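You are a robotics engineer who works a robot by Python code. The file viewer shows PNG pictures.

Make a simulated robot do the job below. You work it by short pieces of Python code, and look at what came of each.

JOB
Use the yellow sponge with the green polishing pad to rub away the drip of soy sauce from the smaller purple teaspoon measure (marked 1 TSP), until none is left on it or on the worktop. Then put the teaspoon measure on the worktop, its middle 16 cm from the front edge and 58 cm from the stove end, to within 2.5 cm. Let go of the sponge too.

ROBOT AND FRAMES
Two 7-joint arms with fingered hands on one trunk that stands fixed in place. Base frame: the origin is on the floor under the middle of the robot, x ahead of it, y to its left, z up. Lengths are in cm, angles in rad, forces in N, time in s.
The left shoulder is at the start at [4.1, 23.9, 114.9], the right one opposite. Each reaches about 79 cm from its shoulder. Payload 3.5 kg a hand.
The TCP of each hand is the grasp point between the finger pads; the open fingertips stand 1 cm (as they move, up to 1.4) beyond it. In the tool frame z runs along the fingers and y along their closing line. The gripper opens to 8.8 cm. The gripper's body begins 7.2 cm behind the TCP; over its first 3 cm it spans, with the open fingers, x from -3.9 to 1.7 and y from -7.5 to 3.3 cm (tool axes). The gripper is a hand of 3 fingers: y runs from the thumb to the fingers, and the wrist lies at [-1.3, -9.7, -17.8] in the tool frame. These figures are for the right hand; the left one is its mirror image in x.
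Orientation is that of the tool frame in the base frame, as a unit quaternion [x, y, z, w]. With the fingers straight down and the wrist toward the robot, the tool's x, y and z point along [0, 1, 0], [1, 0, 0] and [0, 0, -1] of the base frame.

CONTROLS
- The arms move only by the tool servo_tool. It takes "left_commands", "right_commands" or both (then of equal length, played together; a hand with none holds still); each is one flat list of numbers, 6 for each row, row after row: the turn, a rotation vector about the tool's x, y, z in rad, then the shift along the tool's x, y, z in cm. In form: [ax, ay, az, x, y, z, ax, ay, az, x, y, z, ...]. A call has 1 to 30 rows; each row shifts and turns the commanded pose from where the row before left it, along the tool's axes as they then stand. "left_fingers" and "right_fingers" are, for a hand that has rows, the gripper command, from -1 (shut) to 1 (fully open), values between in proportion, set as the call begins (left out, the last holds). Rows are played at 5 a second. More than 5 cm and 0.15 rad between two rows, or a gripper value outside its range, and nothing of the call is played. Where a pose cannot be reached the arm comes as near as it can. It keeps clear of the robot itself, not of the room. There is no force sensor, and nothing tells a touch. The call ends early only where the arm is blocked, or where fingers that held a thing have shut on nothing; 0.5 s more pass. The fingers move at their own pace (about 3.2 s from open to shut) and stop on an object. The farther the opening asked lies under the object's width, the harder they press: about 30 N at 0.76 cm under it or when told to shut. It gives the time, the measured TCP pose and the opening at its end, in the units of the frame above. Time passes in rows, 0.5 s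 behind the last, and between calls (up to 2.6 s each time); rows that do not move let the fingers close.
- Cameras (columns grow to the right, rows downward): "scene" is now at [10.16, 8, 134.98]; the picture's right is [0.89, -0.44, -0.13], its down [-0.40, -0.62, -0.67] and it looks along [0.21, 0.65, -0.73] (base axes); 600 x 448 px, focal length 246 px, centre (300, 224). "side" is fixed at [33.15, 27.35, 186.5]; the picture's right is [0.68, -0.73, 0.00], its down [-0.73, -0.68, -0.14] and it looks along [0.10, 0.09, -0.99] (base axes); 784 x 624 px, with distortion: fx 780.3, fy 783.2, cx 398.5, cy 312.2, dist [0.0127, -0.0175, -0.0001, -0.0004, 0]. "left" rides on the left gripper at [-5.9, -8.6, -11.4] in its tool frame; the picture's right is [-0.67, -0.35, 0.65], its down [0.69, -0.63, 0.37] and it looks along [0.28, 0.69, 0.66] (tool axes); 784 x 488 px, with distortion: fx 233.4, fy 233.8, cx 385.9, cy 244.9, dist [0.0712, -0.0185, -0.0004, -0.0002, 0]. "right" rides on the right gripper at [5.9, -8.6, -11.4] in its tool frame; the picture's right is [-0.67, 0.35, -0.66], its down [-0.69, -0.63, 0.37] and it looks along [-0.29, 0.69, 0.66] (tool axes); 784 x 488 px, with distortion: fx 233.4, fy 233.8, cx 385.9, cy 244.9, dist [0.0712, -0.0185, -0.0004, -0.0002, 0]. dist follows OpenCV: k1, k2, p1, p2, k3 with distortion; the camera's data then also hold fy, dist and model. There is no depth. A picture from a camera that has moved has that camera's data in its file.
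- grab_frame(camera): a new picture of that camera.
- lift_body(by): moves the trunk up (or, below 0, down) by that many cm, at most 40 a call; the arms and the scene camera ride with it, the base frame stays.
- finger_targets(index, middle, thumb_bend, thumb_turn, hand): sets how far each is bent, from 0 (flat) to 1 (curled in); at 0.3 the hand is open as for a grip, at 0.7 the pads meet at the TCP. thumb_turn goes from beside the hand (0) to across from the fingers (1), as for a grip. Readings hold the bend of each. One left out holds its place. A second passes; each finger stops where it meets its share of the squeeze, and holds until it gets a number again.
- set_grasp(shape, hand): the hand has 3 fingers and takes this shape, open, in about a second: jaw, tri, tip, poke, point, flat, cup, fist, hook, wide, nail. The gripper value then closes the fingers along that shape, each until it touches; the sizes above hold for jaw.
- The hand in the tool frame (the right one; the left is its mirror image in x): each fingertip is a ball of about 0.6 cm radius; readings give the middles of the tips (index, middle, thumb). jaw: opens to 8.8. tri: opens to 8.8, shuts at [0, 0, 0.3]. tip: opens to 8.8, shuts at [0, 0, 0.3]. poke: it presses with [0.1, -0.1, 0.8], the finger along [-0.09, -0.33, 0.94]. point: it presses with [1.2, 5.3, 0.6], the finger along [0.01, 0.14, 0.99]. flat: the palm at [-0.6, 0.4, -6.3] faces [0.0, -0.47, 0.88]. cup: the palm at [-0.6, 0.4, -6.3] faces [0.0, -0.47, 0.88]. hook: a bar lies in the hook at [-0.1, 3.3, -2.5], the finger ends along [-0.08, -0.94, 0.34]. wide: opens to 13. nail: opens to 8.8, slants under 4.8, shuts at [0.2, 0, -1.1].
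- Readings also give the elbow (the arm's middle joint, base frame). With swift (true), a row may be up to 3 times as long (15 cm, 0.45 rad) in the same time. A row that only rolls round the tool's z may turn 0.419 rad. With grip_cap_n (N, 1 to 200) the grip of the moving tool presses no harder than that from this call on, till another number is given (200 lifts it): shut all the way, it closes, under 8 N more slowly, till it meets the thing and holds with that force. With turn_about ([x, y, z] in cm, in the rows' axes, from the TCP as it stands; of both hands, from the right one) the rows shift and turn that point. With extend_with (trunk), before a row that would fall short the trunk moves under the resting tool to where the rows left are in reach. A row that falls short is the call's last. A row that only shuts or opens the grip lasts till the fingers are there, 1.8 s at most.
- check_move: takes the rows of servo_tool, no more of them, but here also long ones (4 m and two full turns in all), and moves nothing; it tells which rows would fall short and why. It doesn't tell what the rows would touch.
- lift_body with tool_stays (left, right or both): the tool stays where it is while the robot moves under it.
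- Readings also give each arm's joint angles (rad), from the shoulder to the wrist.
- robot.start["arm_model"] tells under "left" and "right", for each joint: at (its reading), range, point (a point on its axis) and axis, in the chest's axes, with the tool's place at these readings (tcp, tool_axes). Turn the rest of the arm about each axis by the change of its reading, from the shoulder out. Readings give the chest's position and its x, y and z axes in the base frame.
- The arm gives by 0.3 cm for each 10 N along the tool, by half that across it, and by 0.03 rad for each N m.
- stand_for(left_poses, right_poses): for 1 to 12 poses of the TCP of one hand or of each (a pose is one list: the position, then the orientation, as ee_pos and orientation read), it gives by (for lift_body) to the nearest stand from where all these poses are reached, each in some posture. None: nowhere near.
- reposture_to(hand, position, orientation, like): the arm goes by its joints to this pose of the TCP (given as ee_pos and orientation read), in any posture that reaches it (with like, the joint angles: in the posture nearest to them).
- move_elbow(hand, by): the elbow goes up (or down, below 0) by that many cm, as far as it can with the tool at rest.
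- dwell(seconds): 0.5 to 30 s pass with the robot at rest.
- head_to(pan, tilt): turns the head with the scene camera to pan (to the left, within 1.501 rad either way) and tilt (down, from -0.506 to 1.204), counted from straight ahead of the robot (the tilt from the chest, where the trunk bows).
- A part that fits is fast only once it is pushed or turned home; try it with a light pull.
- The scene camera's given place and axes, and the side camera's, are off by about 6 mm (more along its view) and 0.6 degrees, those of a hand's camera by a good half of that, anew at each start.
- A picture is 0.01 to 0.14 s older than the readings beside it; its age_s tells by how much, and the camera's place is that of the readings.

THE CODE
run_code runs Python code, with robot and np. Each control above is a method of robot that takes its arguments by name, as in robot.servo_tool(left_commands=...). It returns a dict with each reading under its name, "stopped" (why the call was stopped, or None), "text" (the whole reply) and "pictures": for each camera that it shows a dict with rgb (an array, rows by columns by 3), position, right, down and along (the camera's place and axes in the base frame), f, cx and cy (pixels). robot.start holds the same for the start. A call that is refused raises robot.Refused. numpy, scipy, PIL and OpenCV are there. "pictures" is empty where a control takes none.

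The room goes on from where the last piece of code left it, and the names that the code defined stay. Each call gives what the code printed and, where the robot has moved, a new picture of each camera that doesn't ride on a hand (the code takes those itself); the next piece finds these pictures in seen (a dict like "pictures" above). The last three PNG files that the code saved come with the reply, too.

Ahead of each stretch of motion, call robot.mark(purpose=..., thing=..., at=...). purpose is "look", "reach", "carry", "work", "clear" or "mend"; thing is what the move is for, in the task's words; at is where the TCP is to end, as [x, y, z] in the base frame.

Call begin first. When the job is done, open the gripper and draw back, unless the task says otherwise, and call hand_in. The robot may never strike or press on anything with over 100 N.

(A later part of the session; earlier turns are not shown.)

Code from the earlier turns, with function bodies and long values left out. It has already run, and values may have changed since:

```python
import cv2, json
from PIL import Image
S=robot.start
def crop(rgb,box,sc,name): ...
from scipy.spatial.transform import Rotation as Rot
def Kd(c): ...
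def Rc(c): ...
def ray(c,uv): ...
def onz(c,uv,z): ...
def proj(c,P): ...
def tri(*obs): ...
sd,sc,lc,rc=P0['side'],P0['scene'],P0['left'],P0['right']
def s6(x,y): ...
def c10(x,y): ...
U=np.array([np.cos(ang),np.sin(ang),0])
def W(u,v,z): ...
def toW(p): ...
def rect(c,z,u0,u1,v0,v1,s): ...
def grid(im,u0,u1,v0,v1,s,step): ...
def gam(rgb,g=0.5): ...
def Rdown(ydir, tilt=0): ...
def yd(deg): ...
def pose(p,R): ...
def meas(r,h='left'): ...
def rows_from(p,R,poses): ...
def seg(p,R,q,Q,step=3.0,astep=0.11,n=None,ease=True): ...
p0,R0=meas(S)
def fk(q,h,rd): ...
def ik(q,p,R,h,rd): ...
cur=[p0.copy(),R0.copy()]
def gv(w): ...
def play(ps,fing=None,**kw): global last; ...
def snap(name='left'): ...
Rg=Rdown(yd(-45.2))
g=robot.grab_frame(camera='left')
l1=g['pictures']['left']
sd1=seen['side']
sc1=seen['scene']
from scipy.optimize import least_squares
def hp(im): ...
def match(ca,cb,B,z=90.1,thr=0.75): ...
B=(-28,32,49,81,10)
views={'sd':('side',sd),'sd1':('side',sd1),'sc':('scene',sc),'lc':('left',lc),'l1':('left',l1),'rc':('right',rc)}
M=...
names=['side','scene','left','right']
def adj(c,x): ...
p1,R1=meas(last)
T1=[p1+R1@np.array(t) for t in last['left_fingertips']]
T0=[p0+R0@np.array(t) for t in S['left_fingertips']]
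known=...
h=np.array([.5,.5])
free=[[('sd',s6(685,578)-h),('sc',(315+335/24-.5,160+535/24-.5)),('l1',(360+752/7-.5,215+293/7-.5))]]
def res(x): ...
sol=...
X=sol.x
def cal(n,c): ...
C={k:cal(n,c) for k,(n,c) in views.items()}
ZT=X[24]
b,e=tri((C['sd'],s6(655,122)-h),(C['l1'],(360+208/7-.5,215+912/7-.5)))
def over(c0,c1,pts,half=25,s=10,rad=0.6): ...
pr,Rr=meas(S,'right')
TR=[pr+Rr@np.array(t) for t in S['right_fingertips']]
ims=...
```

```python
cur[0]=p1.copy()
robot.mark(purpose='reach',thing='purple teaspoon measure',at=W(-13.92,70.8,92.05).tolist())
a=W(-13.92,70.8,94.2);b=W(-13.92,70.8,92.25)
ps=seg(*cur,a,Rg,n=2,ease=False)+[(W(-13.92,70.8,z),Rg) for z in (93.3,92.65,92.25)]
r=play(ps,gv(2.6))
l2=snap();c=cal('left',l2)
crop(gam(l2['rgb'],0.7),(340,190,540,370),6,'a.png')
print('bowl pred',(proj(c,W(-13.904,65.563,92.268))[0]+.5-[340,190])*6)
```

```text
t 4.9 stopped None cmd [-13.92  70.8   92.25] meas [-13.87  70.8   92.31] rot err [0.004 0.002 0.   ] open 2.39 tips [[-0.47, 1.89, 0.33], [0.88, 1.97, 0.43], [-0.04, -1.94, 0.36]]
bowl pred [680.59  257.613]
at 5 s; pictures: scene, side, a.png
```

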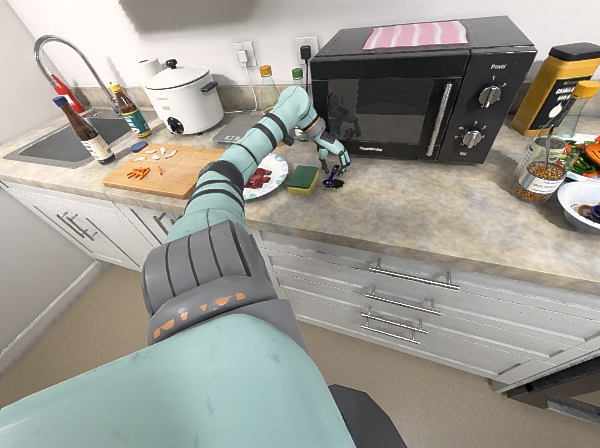

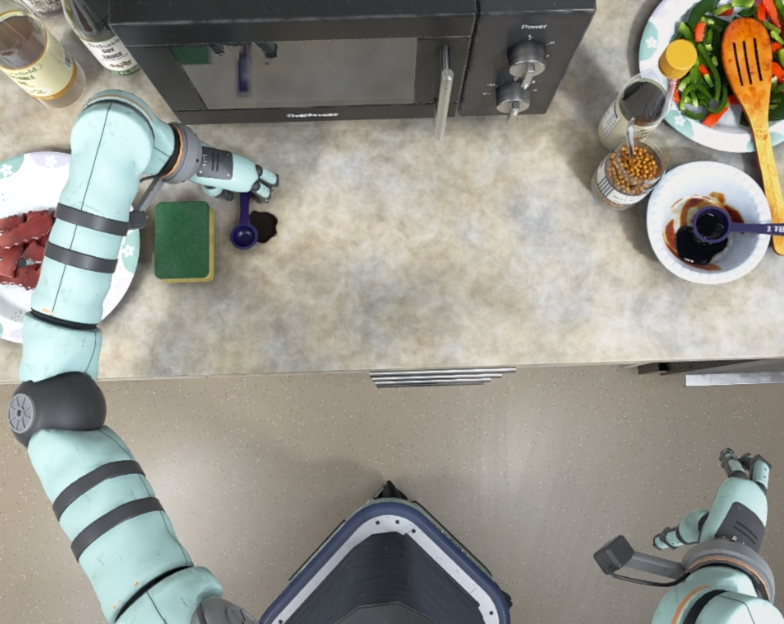

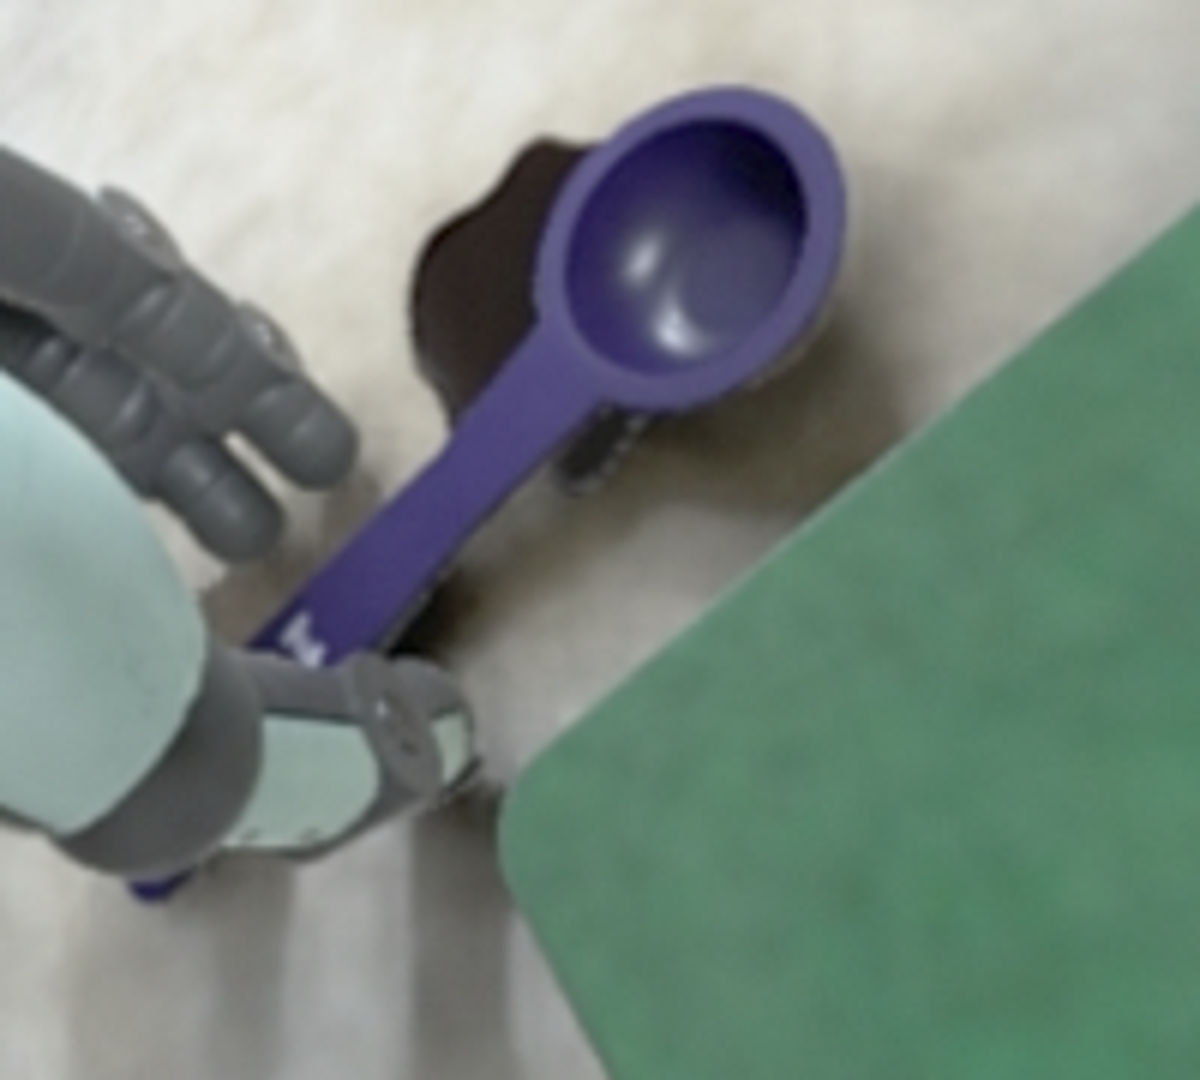

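```python
g0=W(-13.95,70.8,91.93)
r=play([(g0,Rg)]*5,-1,grip_cap_n=14)
l3=snap();crop(gam(l3['rgb'],0.7),(340,190,540,370),5,'a.png')
if 0.6<r['left_opening']<1.7:
    robot.mark(purpose='carry',thing='purple teaspoon measure',at=W(-14.3,70.8,96).tolist())
    r=play([(W(u,70.8,z),Rg) for u,z in ((-13.95,92.5),(-13.95,93.3),(-13.95,94.2),(-14.1,95.2),(-14.3,96))])
    l4=snap();crop(gam(l4['rgb'],0.7),(340,190,540,370),5,'b.png')
```

```text
t 6.2 stopped None cmd [-13.95  70.8   91.93] meas [-14.011  70.842  92.11 ] rot err [0.004 0.002 0.   ] open 0.94 tips [[-0.53, 1.03, 0.28], [0.93, 1.05, 0.33], [-0.04, -1.17, 0.33]]
t 7.6 stopped None cmd [-14.3  70.8  96. ] meas [-14.259  70.778  95.97 ] rot err [0.002 0.001 0.   ] open 0.94 tips [[-0.48, 1.12, 0.22], [0.91, 1.14, 0.26], [0.08, -1.17, 0.25]]
at 8 s; pictures: scene, side, a.png, b.png
```

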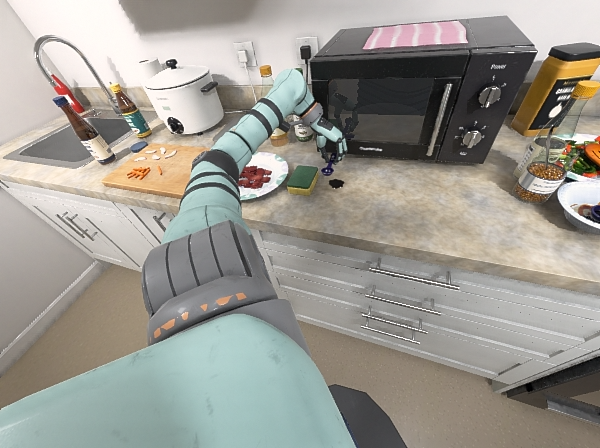

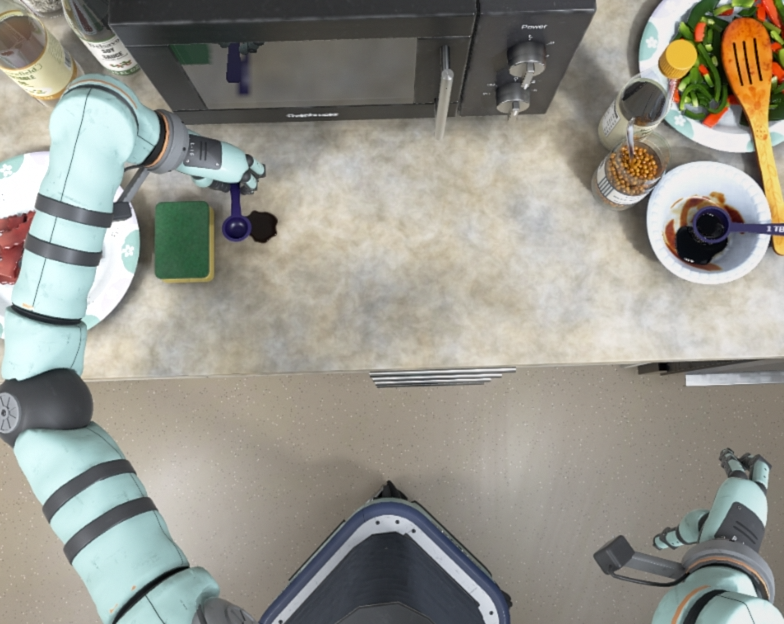

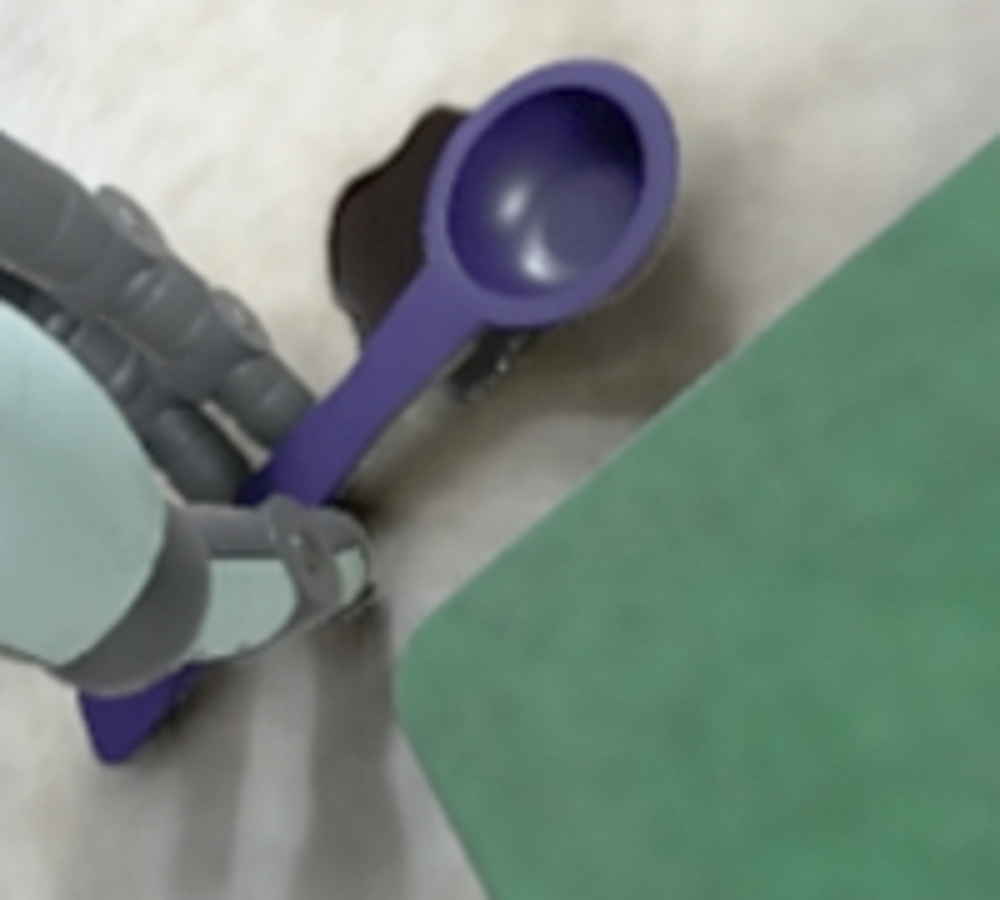

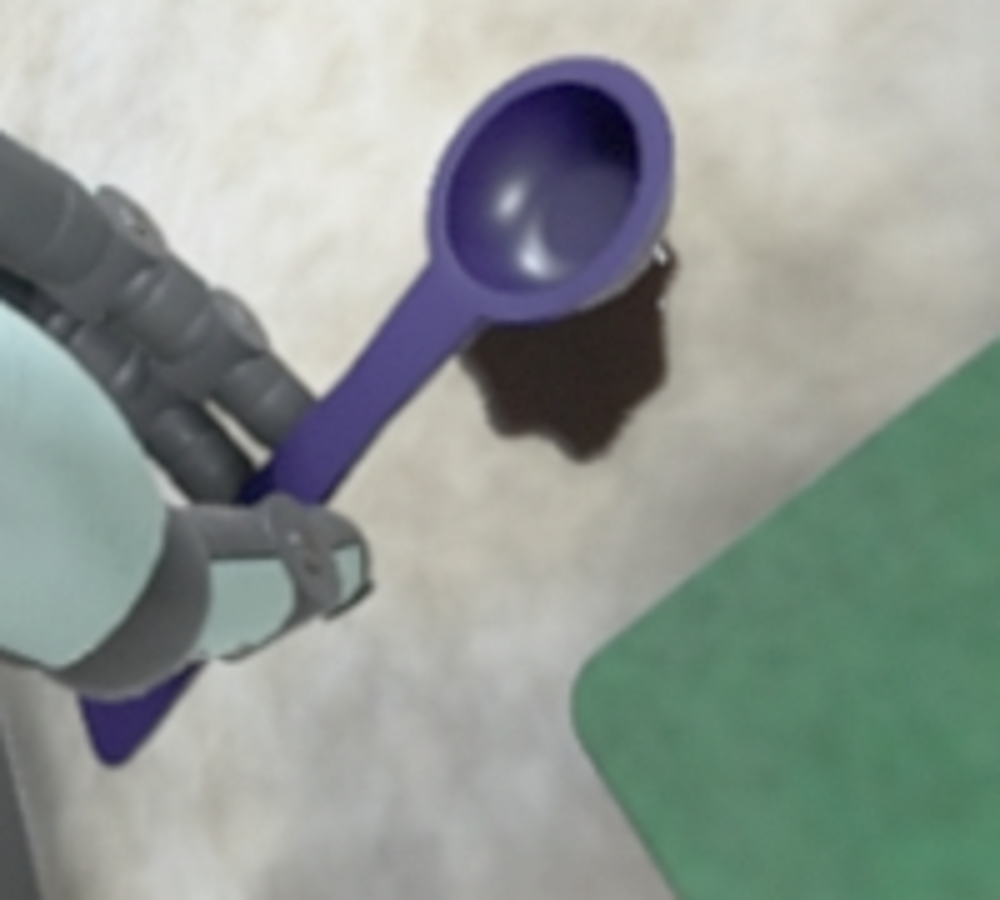

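```python
sd4=cal('side',seen['side']);sc4=cal('scene',seen['scene']);L4=cal('left',l4);L2=cal('left',l2);L1=cal('left',l1)
def purple(rgb):
    f=rgb.astype(np.float32);return ((f[...,2]>f[...,1]*1.35+4)&(f[...,2]>f[...,0]*1.15)).astype(np.uint8)
def fitrim(c,inner,outer,sidec,sidepx,x0):
    def rs(x):
        n=np.array([x[3],x[4],1.]);n=W(*n)/np.linalg.norm(n);ctr=W(*x[:3]);o=[]
        for pts,rad in ((inner,x[5]),(outer,x[6])):
            for px in pts:
                a,v=ray(c,px);P=a+v*((ctr-a)@n)/(v@n);o.append(np.linalg.norm(P-ctr)-rad)
        return np.r_[o,(proj(sidec,ctr)[0]-sidepx)/8]
    s=least_squares(rs,x0);return s.x,np.std(s.fun)
f5=lambda L:[(340+x/5-.5,190+y/5-.5) for x,y in L];f6=lambda L:[(340+x/6-.5,190+y/6-.5) for x,y in L]
print(fitrim(L2,f6([(716,120),(808,215),(660,375),(566,272),(610,172),(765,325),(782,148),(592,346)]),f6([(728,86),(847,210),(535,285),(600,146),(812,120),(668,411)]),C['sd'],s6(685,578)-h,[-13.9,65.5,92.3,0,0,1.3,1.6]))
x4,e=fitrim(L4,f5([(575,82),(640,160),(520,295),(447,218),(487,125),(600,252),(622,102),(466,272)]),f5([(585,55),(672,155),(427,220),(477,104),(648,82)]),sd4,np.array([236.2,228.2]),[-14.3,65.5,96.3,0,0,1.3,1.6]);print(x4,e)
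crop(gam(seen['side']['rgb']),(200,160,300,260),9,'a.png')
crop(gam(seen['scene']['rgb']),(305,140,360,195),16,'b.png')
for z in (93.4,93.7,94.0):
    o=[]
    for c in (sd4,L1,C['lc']):
        B=(-27,-15,57,73,20);im=rect(c,z,*B).astype(float);m=((im[...,1]>im[...,0]*1.25)&(im[...,1]>im[...,2]*1.12)&(im[...,1]<150)).astype(np.uint8)
        cn=max(cv2.findContours(m,0,1)[0],key=cv2.contourArea);(cx,cy),(w_,h_),an=cv2.minAreaRect(cn);o.append(np.round([-27+cx/20,73-cy/20,w_/20,h_/20,an],2))
    print(z,o)
B=(-30,-6,57,75,25)
Image.fromarray(np.hstack([grid(rect(c,91.05,*B),*B,2) for c in (sd4,L4)])).save('c.png')
```

```text
(array([-13.9  ,  65.502,  92.429,   0.003,   0.098,   1.36 ,   1.738]), np.float64(0.01826482572792046))
[-14.03   65.62   96.287   0.037   0.123   1.376   1.741] 0.01836807773381604
93.4 [array([-21.32,  65.12,   9.45,   6.55,  90.  ]), array([-21.05,  65.  ,   6.8 ,   9.9 ,   0.  ]), array([-21.45,  65.4 ,   6.7 ,   9.8 ,  -0.  ])]
93.7 [array([-21.25,  65.05,   9.4 ,   6.5 ,  90.  ]), array([-21.12,  64.95,   9.7 ,   6.65,  90.  ]), array([-21.32,  65.15,   9.7 ,   6.65,  90.  ])]
94.0 [array([-21.15,  64.97,   9.35,   6.5 ,  90.  ]), array([-21.15,  64.95,   9.5 ,   6.5 ,  90.  ]), array([-21.18,  64.9 ,   9.6 ,   6.55,  90.  ])]
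at 8 s; pictures: a.png, b.png, c.png
```

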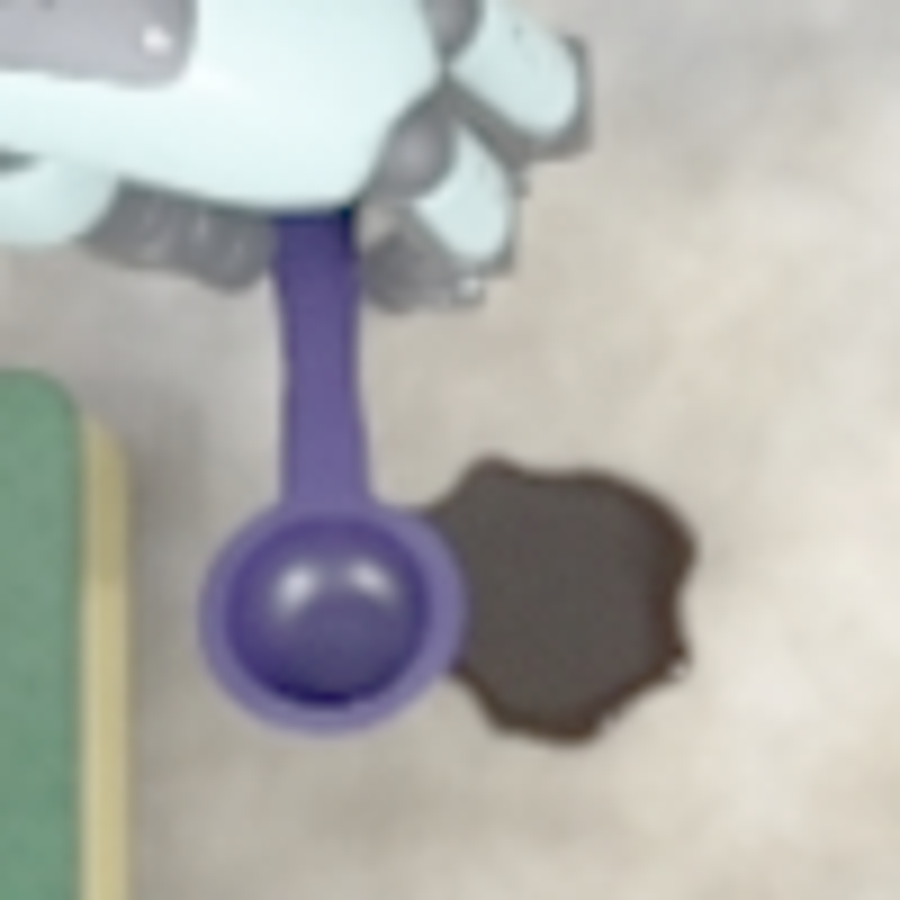

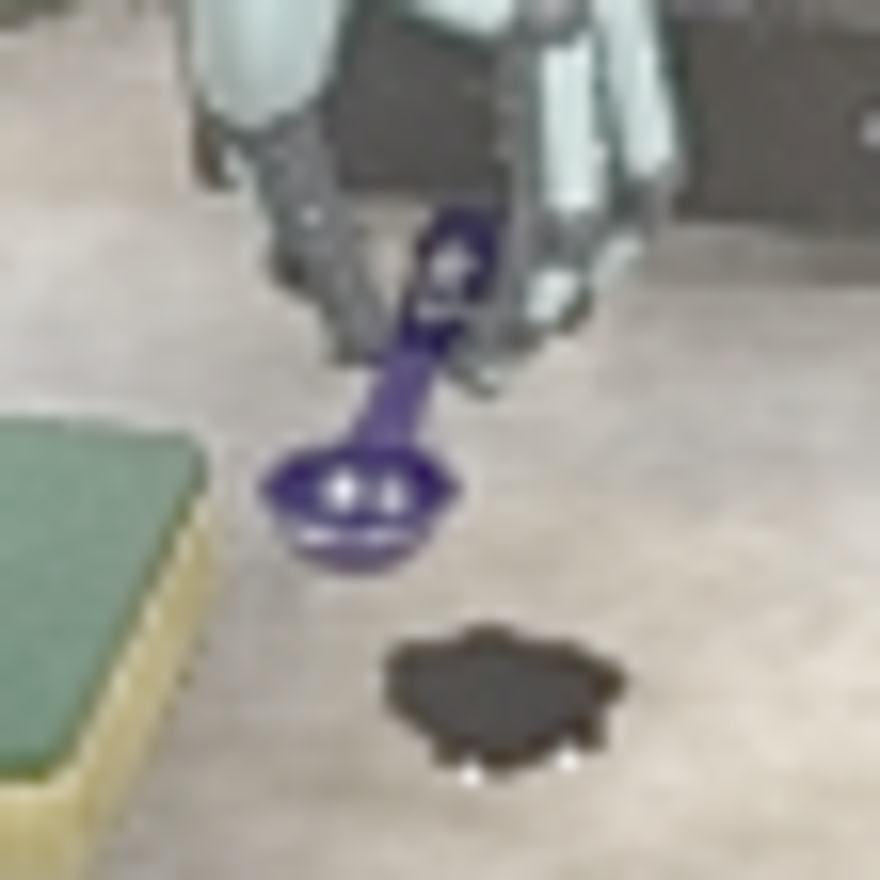

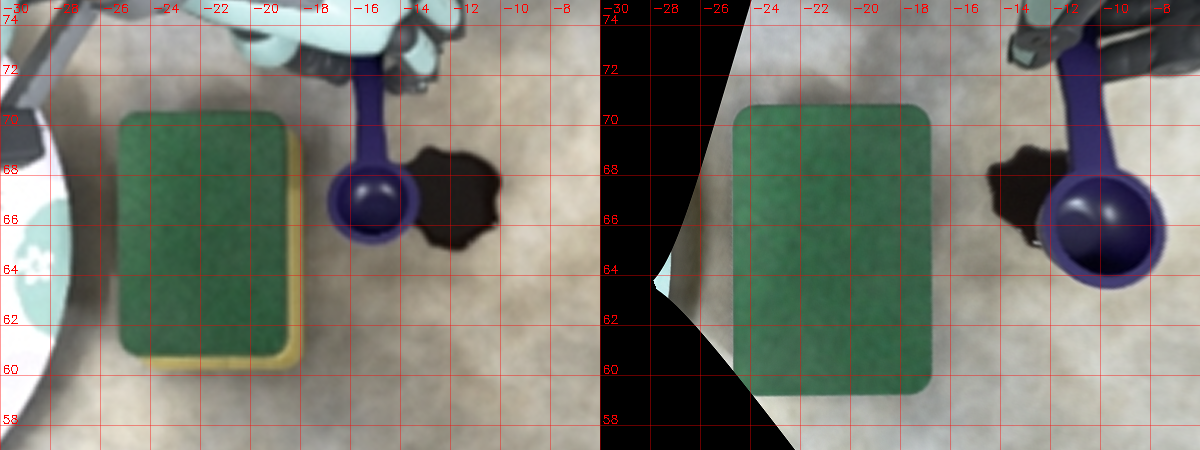

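```python
ZT=91.05
pm,Rm=meas(last);bt=Rm.T@(W(*x4[:3])-pm);print(bt)
def bowlpose(u,v,z,th):
    R=Rot.from_rotvec(U*np.radians(th)).as_matrix()@Rg;return W(u,v,z)-R@bt,R
go=[bowlpose(*a) for a in [(-15.3,65.0,96.5,2),(-17.5,64.1,96.6,5),(-19.7,63.3,96.4,8),(-20.9,62.9,96.0,10),(-21.15,62.8,95.5,10)]]
zr=95.2
rub=[bowlpose(-21.15,v,zr,10) for v in (63.0,63.9,65,66.2,67,66.2,65,63.9,63.0,63.9,65,66.2,67)]
print(robot.check_move(left_commands=rows_from(*cur,go+rub))['text'])
robot.mark(purpose='work',thing='teaspoon measure, rubbed on the sponge',at=rub[-1][0].tolist())
r=play(go+rub)
l5=snap();crop(gam(l5['rgb'],0.7),(300,130,660,430),3,'a.png')
```

```text
[-5.158  0.24  -0.322]
every row is in reach
left fingertips at the last pose, as now bent (base frame): [[36.5, 65.0, 95.3], [37.5, 65.9, 95.6], [35.2, 66.9, 95.5]]
t 11.6 stopped None cmd [-21.381  72.135  95.779] meas [-21.417  72.151  95.76 ] rot err [-0.    -0.001 -0.001] open 0.95 tips [[-0.49, 0.96, 0.26], [0.91, 1.14, 0.26], [0.07, -1.19, 0.19]]
at 12 s; pictures: scene, side, a.png
```

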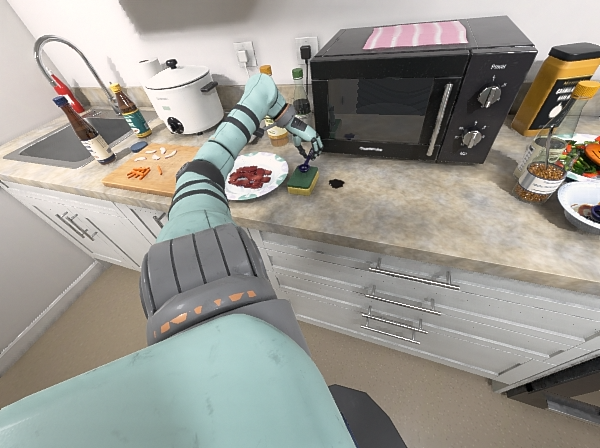

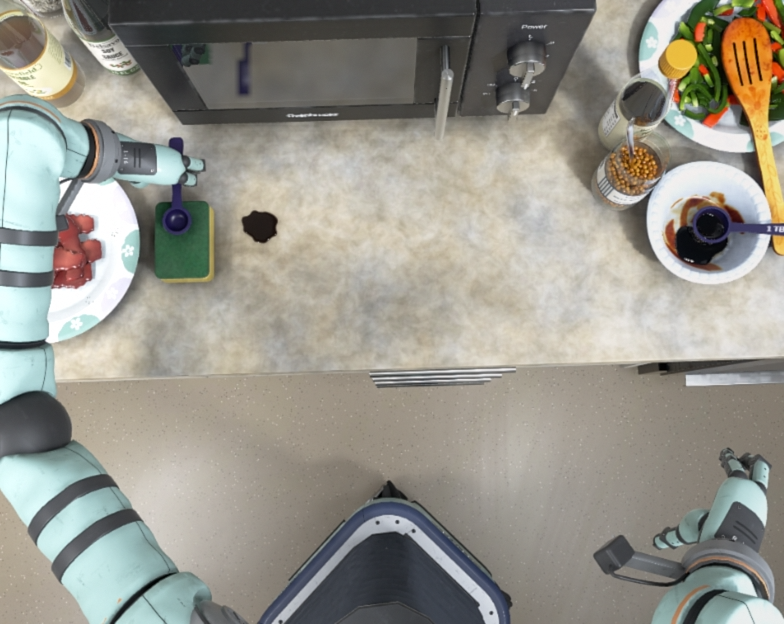

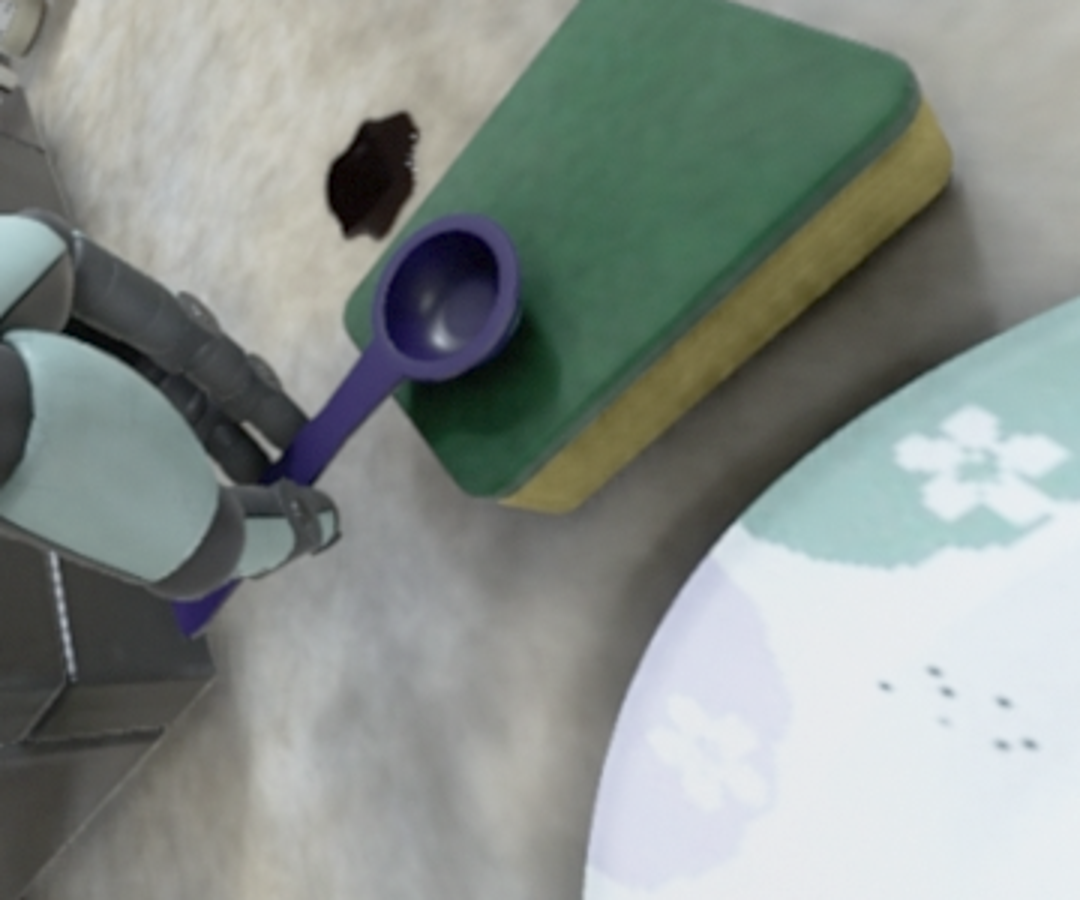

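```python
def cr(rgb,box,s,g=.7):
    im=Image.fromarray(gam(rgb,g)).crop(box);return np.array(im.resize((im.width*s,im.height*s),Image.BICUBIC))
Image.fromarray(np.hstack([cr(l4['rgb'],(340,190,490,350),5),cr(l5['rgb'],(340,190,490,350),5)])).save('a.png')
for c in (l3,l4,l5):
    m=purple(c['rgb']);a=m[195:252,420:485];yy,xx=np.nonzero(a);b=m[325:350,350:385];y2,x2=np.nonzero(b);print(xx.min(),xx.max(),yy.min(),xx.mean(),yy.mean(),'|',x2.mean(),y2.mean())
L5=cal('left',l5);sd5=cal('side',seen['side']);sd5raw=seen['side'];sc5raw=seen['scene']
B=(-32,-20,58,74,20)
Image.fromarray(np.vstack([np.hstack([grid(rect(c,z,*B),*B,2) for z in (92.5,93,93.5,94)]) for c in (sd5,L5)])).save('b.png')
Image.fromarray(np.hstack([cr(seen['scene']['rgb'],(280,140,330,200),12),cr(seen['side']['rgb'],(145,130,245,250),6)])).save('c.png')
```

```text
0 54 8 28.56910994764398 32.9282722513089 | 15.633802816901408 7.868544600938967
0 53 7 28.983951300498063 32.38240177089098 | 14.947976878612717 8.46242774566474
0 52 7 28.626638699528055 33.06187729417934 | 15.457831325301205 8.036144578313253
at 12 s; pictures: a.png, b.png, c.png
```

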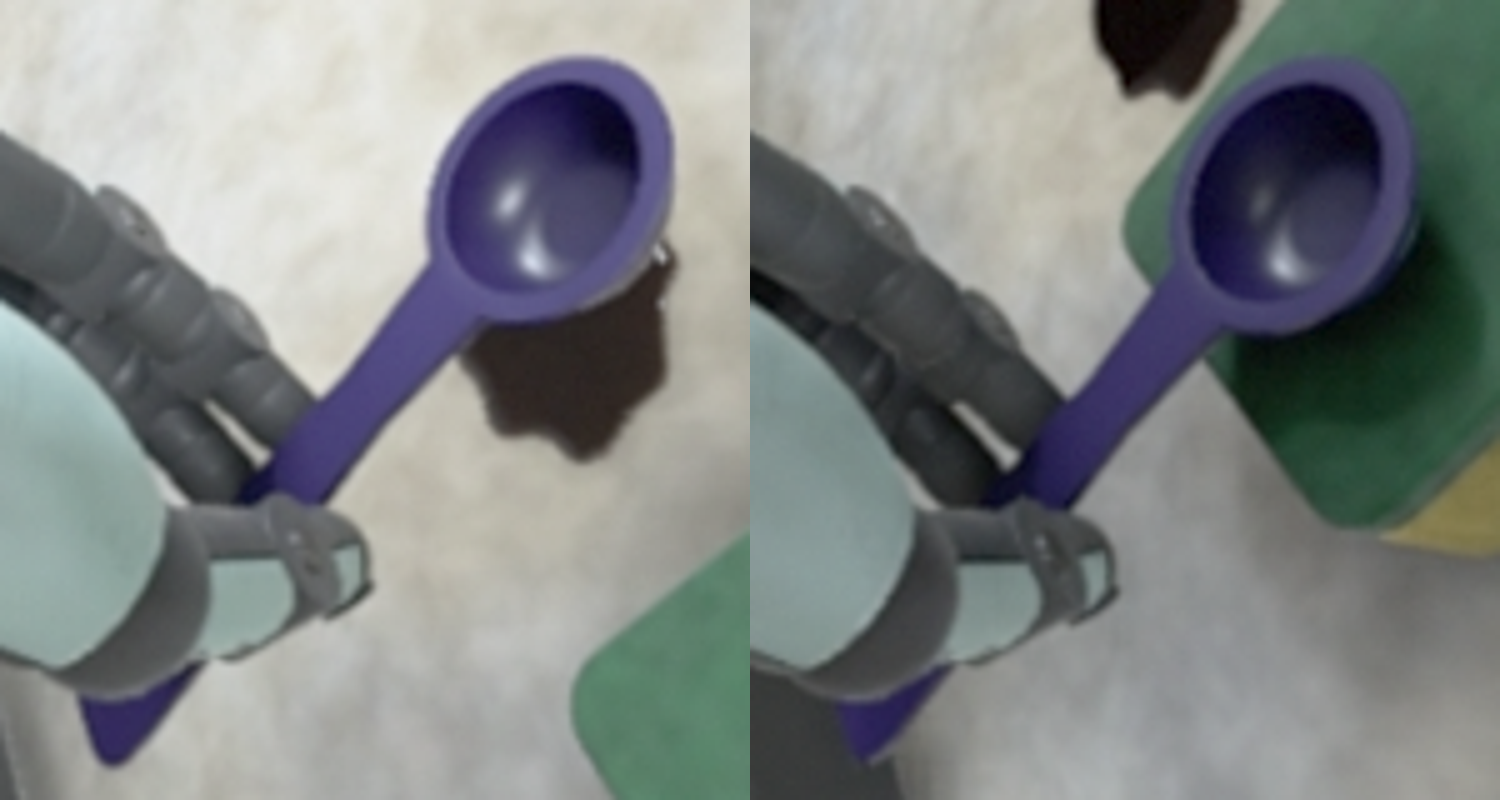

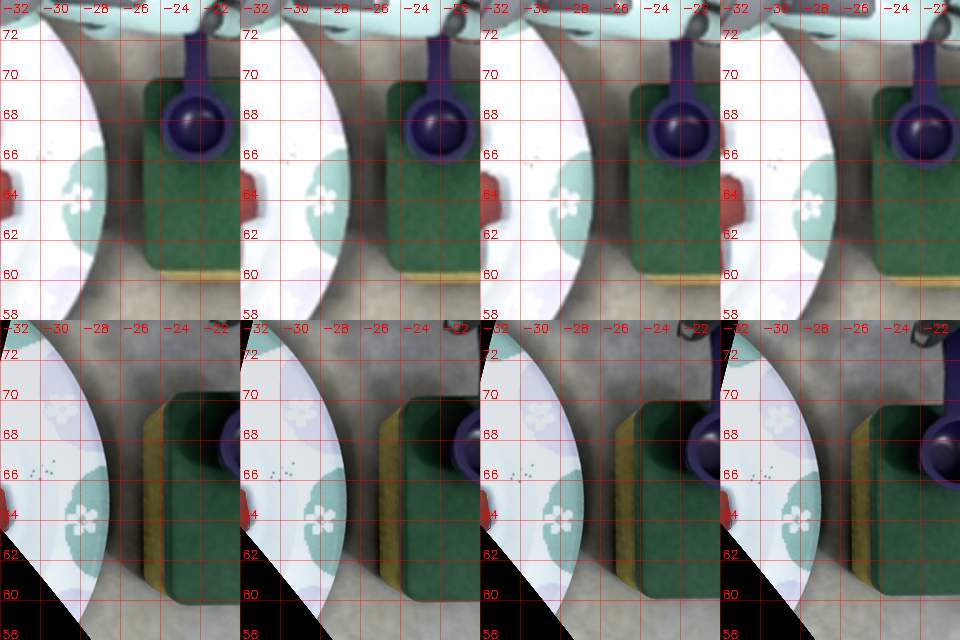

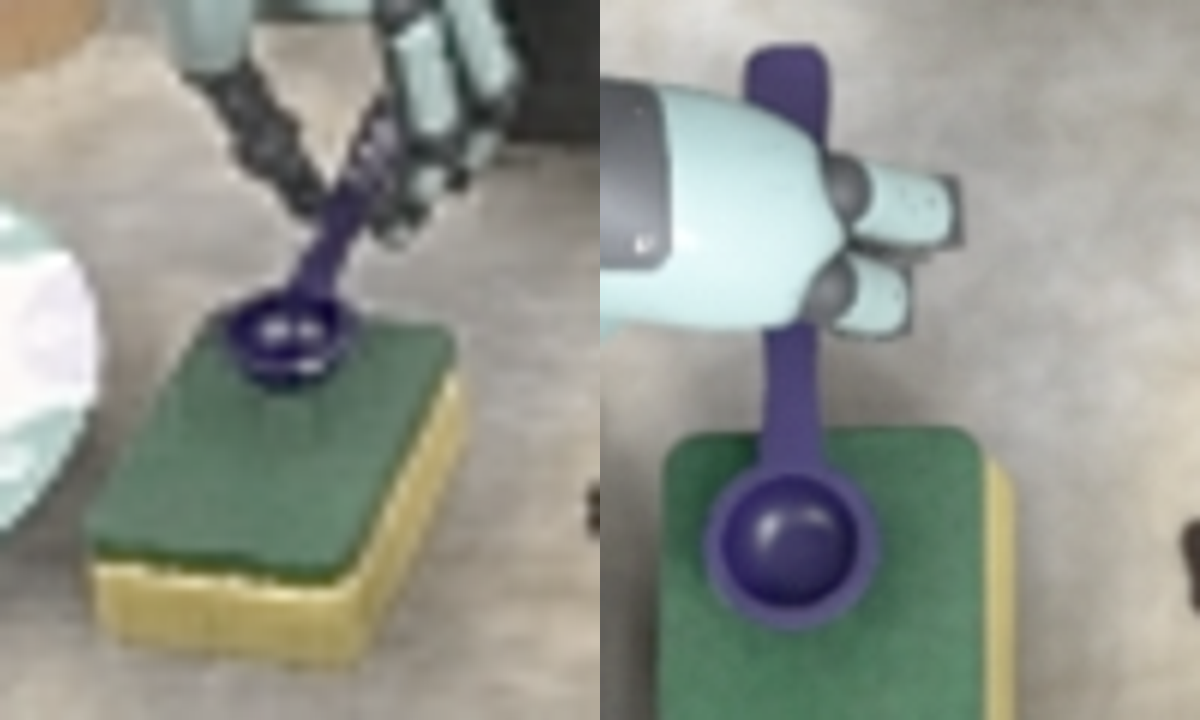

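```python
def Rp(th): return Rot.from_rotvec(U*np.radians(th)).as_matrix()@Rg
def path(L): return [(W(a[0],a[1],a[2]),Rp(a[3]) if len(a)>3 else Rg) for a in L]
ps=path([(-21.2,72.1,96.5,9.5),(-19.8,71.9,97.0,8),(-17.3,71.6,97.1,6),(-14.2,71.2,96.9,4),(-11,70.8,96.5,2),(-8,70.4,95.9,0.7),(-5.6,70.15,95.1),(-4,70,94.2),(-3.3,70,93.3),(-3.2,70,92.7),(-3.2,70,92.3),(-3.2,70,92.12)])
robot.mark(purpose='carry',thing='purple teaspoon measure, aside from the drip',at=ps[-1][0].tolist())
r=play(ps)
robot.mark(purpose='clear',thing='purple teaspoon measure',at=W(-3.2,70,95).tolist())
r=play(path([(-3.2,70,z) for z in (92.15,92.2,92.25,92.3,92.9,93.9,95)]),gv(3.0))
l6=snap();crop(gam(l6['rgb'],0.7),(300,130,660,430),3,'a.png')
```

```text
t 14.5 stopped None cmd [-3.2  70.   92.12] meas [-3.255 69.991 92.07 ] rot err [-0.004 -0.002 -0.002] open 0.96 tips [[-0.49, 0.96, 0.26], [0.96, 1.05, 0.35], [0.07, -1.19, 0.19]]
t 17.3 stopped None cmd [-3.2 70.  95. ] meas [-3.142 69.991 94.99 ] rot err [-0.002 -0.001 -0.002] open 2.9 tips [[-0.56, 2.05, 0.33], [0.99, 2.12, 0.37], [0.0, -2.21, 0.3]]
at 17 s; pictures: scene, side, a.png
```

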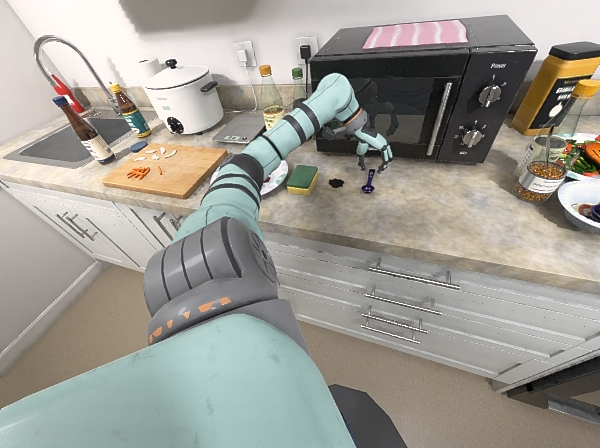

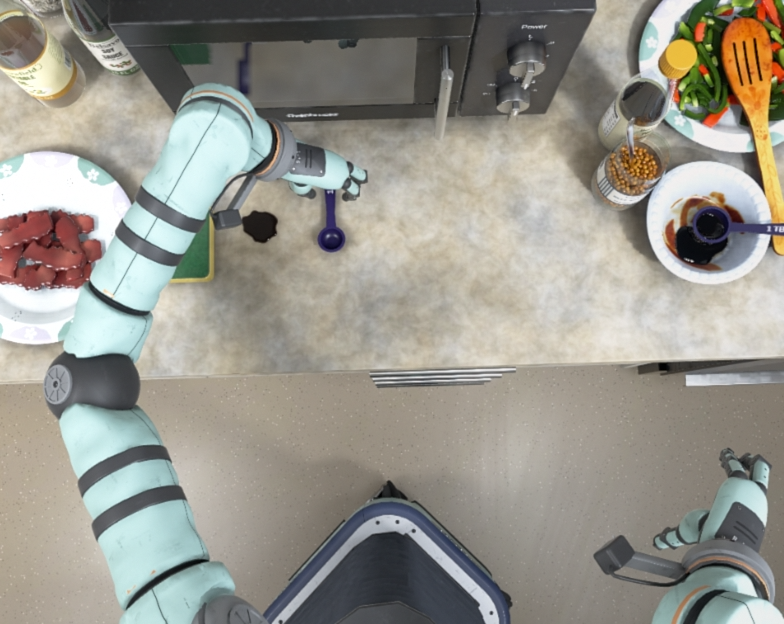

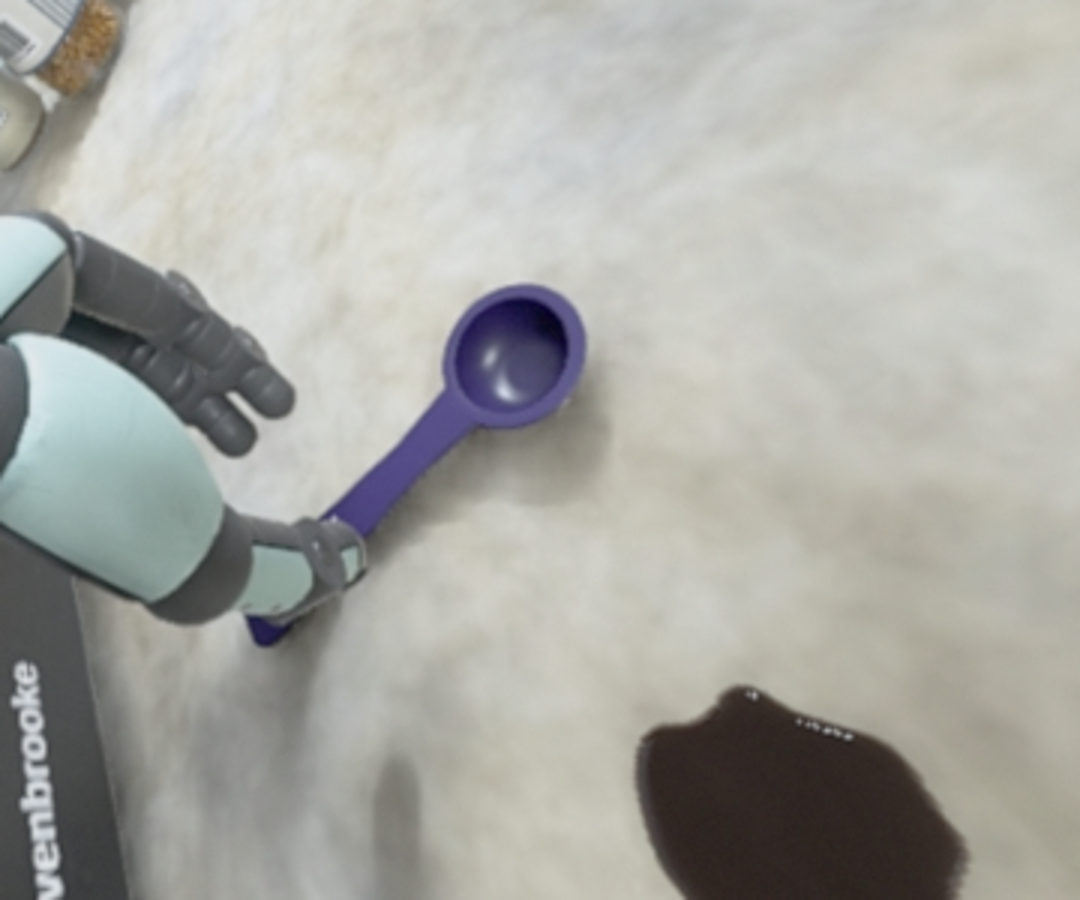

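```python
robot.mark(purpose='reach',thing='yellow sponge with the green pad',at=W(-21.1,64.85,92.95).tolist())
ps=path([(-4.3,69.7,95.7),(-6.5,69.1,96.2),(-9.3,68.3,96.5),(-12.3,67.4,96.7),(-15.2,66.6,96.7),(-17.7,65.9,96.6),(-19.6,65.3,96.3),(-20.7,65.0,95.9),(-21.1,64.85,95.4)])
r=play(ps,gv(7.5))
l7=snap();crop(gam(l7['rgb'],0.7),(300,130,660,470),3,'a.png')
pm,Rm=meas(r);print([toW(pm+Rm@np.array(t)) for t in r['left_fingertips']])
```

```text
t 19.5 stopped None cmd [-21.1   64.85  95.4 ] meas [-21.114  64.918  95.28 ] rot err [-0.004  0.    -0.002] open 7.78 tips [[-0.47, 4.41, 0.39], [0.85, 4.28, 0.36], [-0.03, -4.49, 0.32]]
[array([-16.703,  64.45 ,  94.91 ]), array([-16.833,  65.77 ,  94.939]), array([-25.603,  64.886,  94.94 ])]
at 19 s; pictures: scene, side, a.png
```

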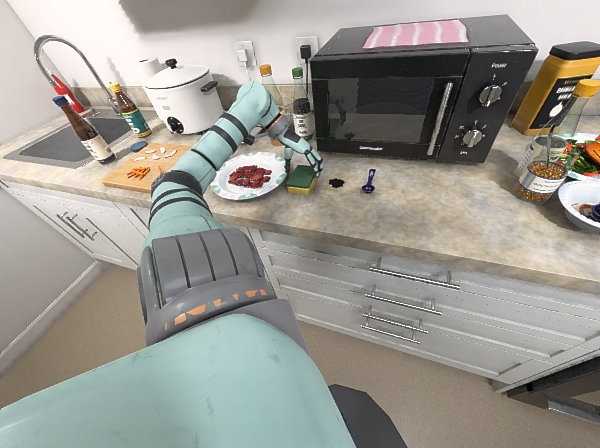

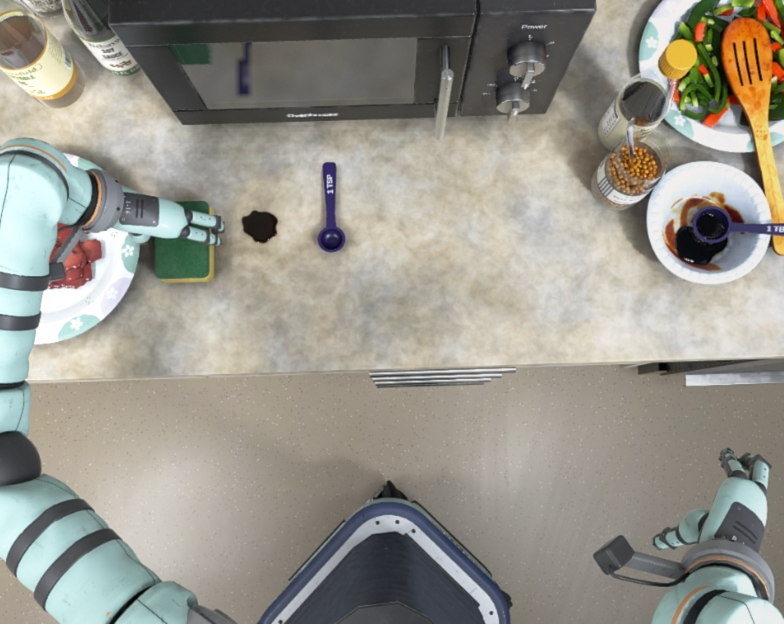

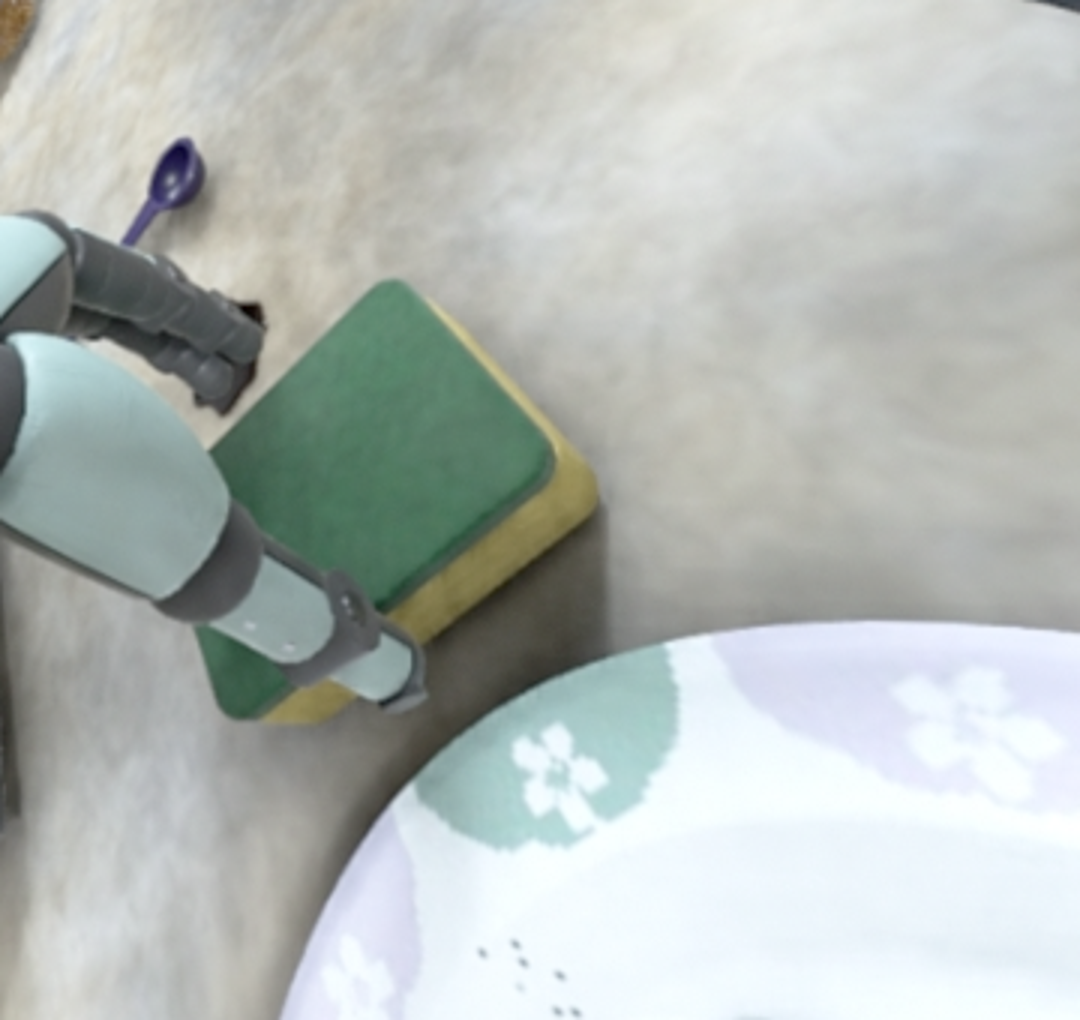

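```python
r=play(path([(-20.98,64.8,z) for z in (94.6,93.8,93.3,93.0)]))
r=play(path([(-21.1,64.8,93.0)]*3),-1,grip_cap_n=22)
l8=snap();crop(gam(l8['rgb'],0.7),(300,130,660,470),3,'a.png')
```

```text
t 20.5 stopped None cmd [-20.98  64.8   93.  ] meas [-20.951  64.685  92.89 ] rot err [-0.001  0.002 -0.002] open 7.77 tips [[-0.47, 4.41, 0.39], [0.85, 4.28, 0.36], [-0.03, -4.49, 0.32]]
t 21.6 stopped None cmd [-21.1  64.8  93. ] meas [-21.128  64.819  92.91 ] rot err [-0.001  0.002 -0.002] open 6.34 tips [[-0.5, 3.51, 0.46], [0.91, 3.46, 0.48], [-0.07, -3.93, 0.23]]
at 22 s; pictures: scene, side, a.png
```

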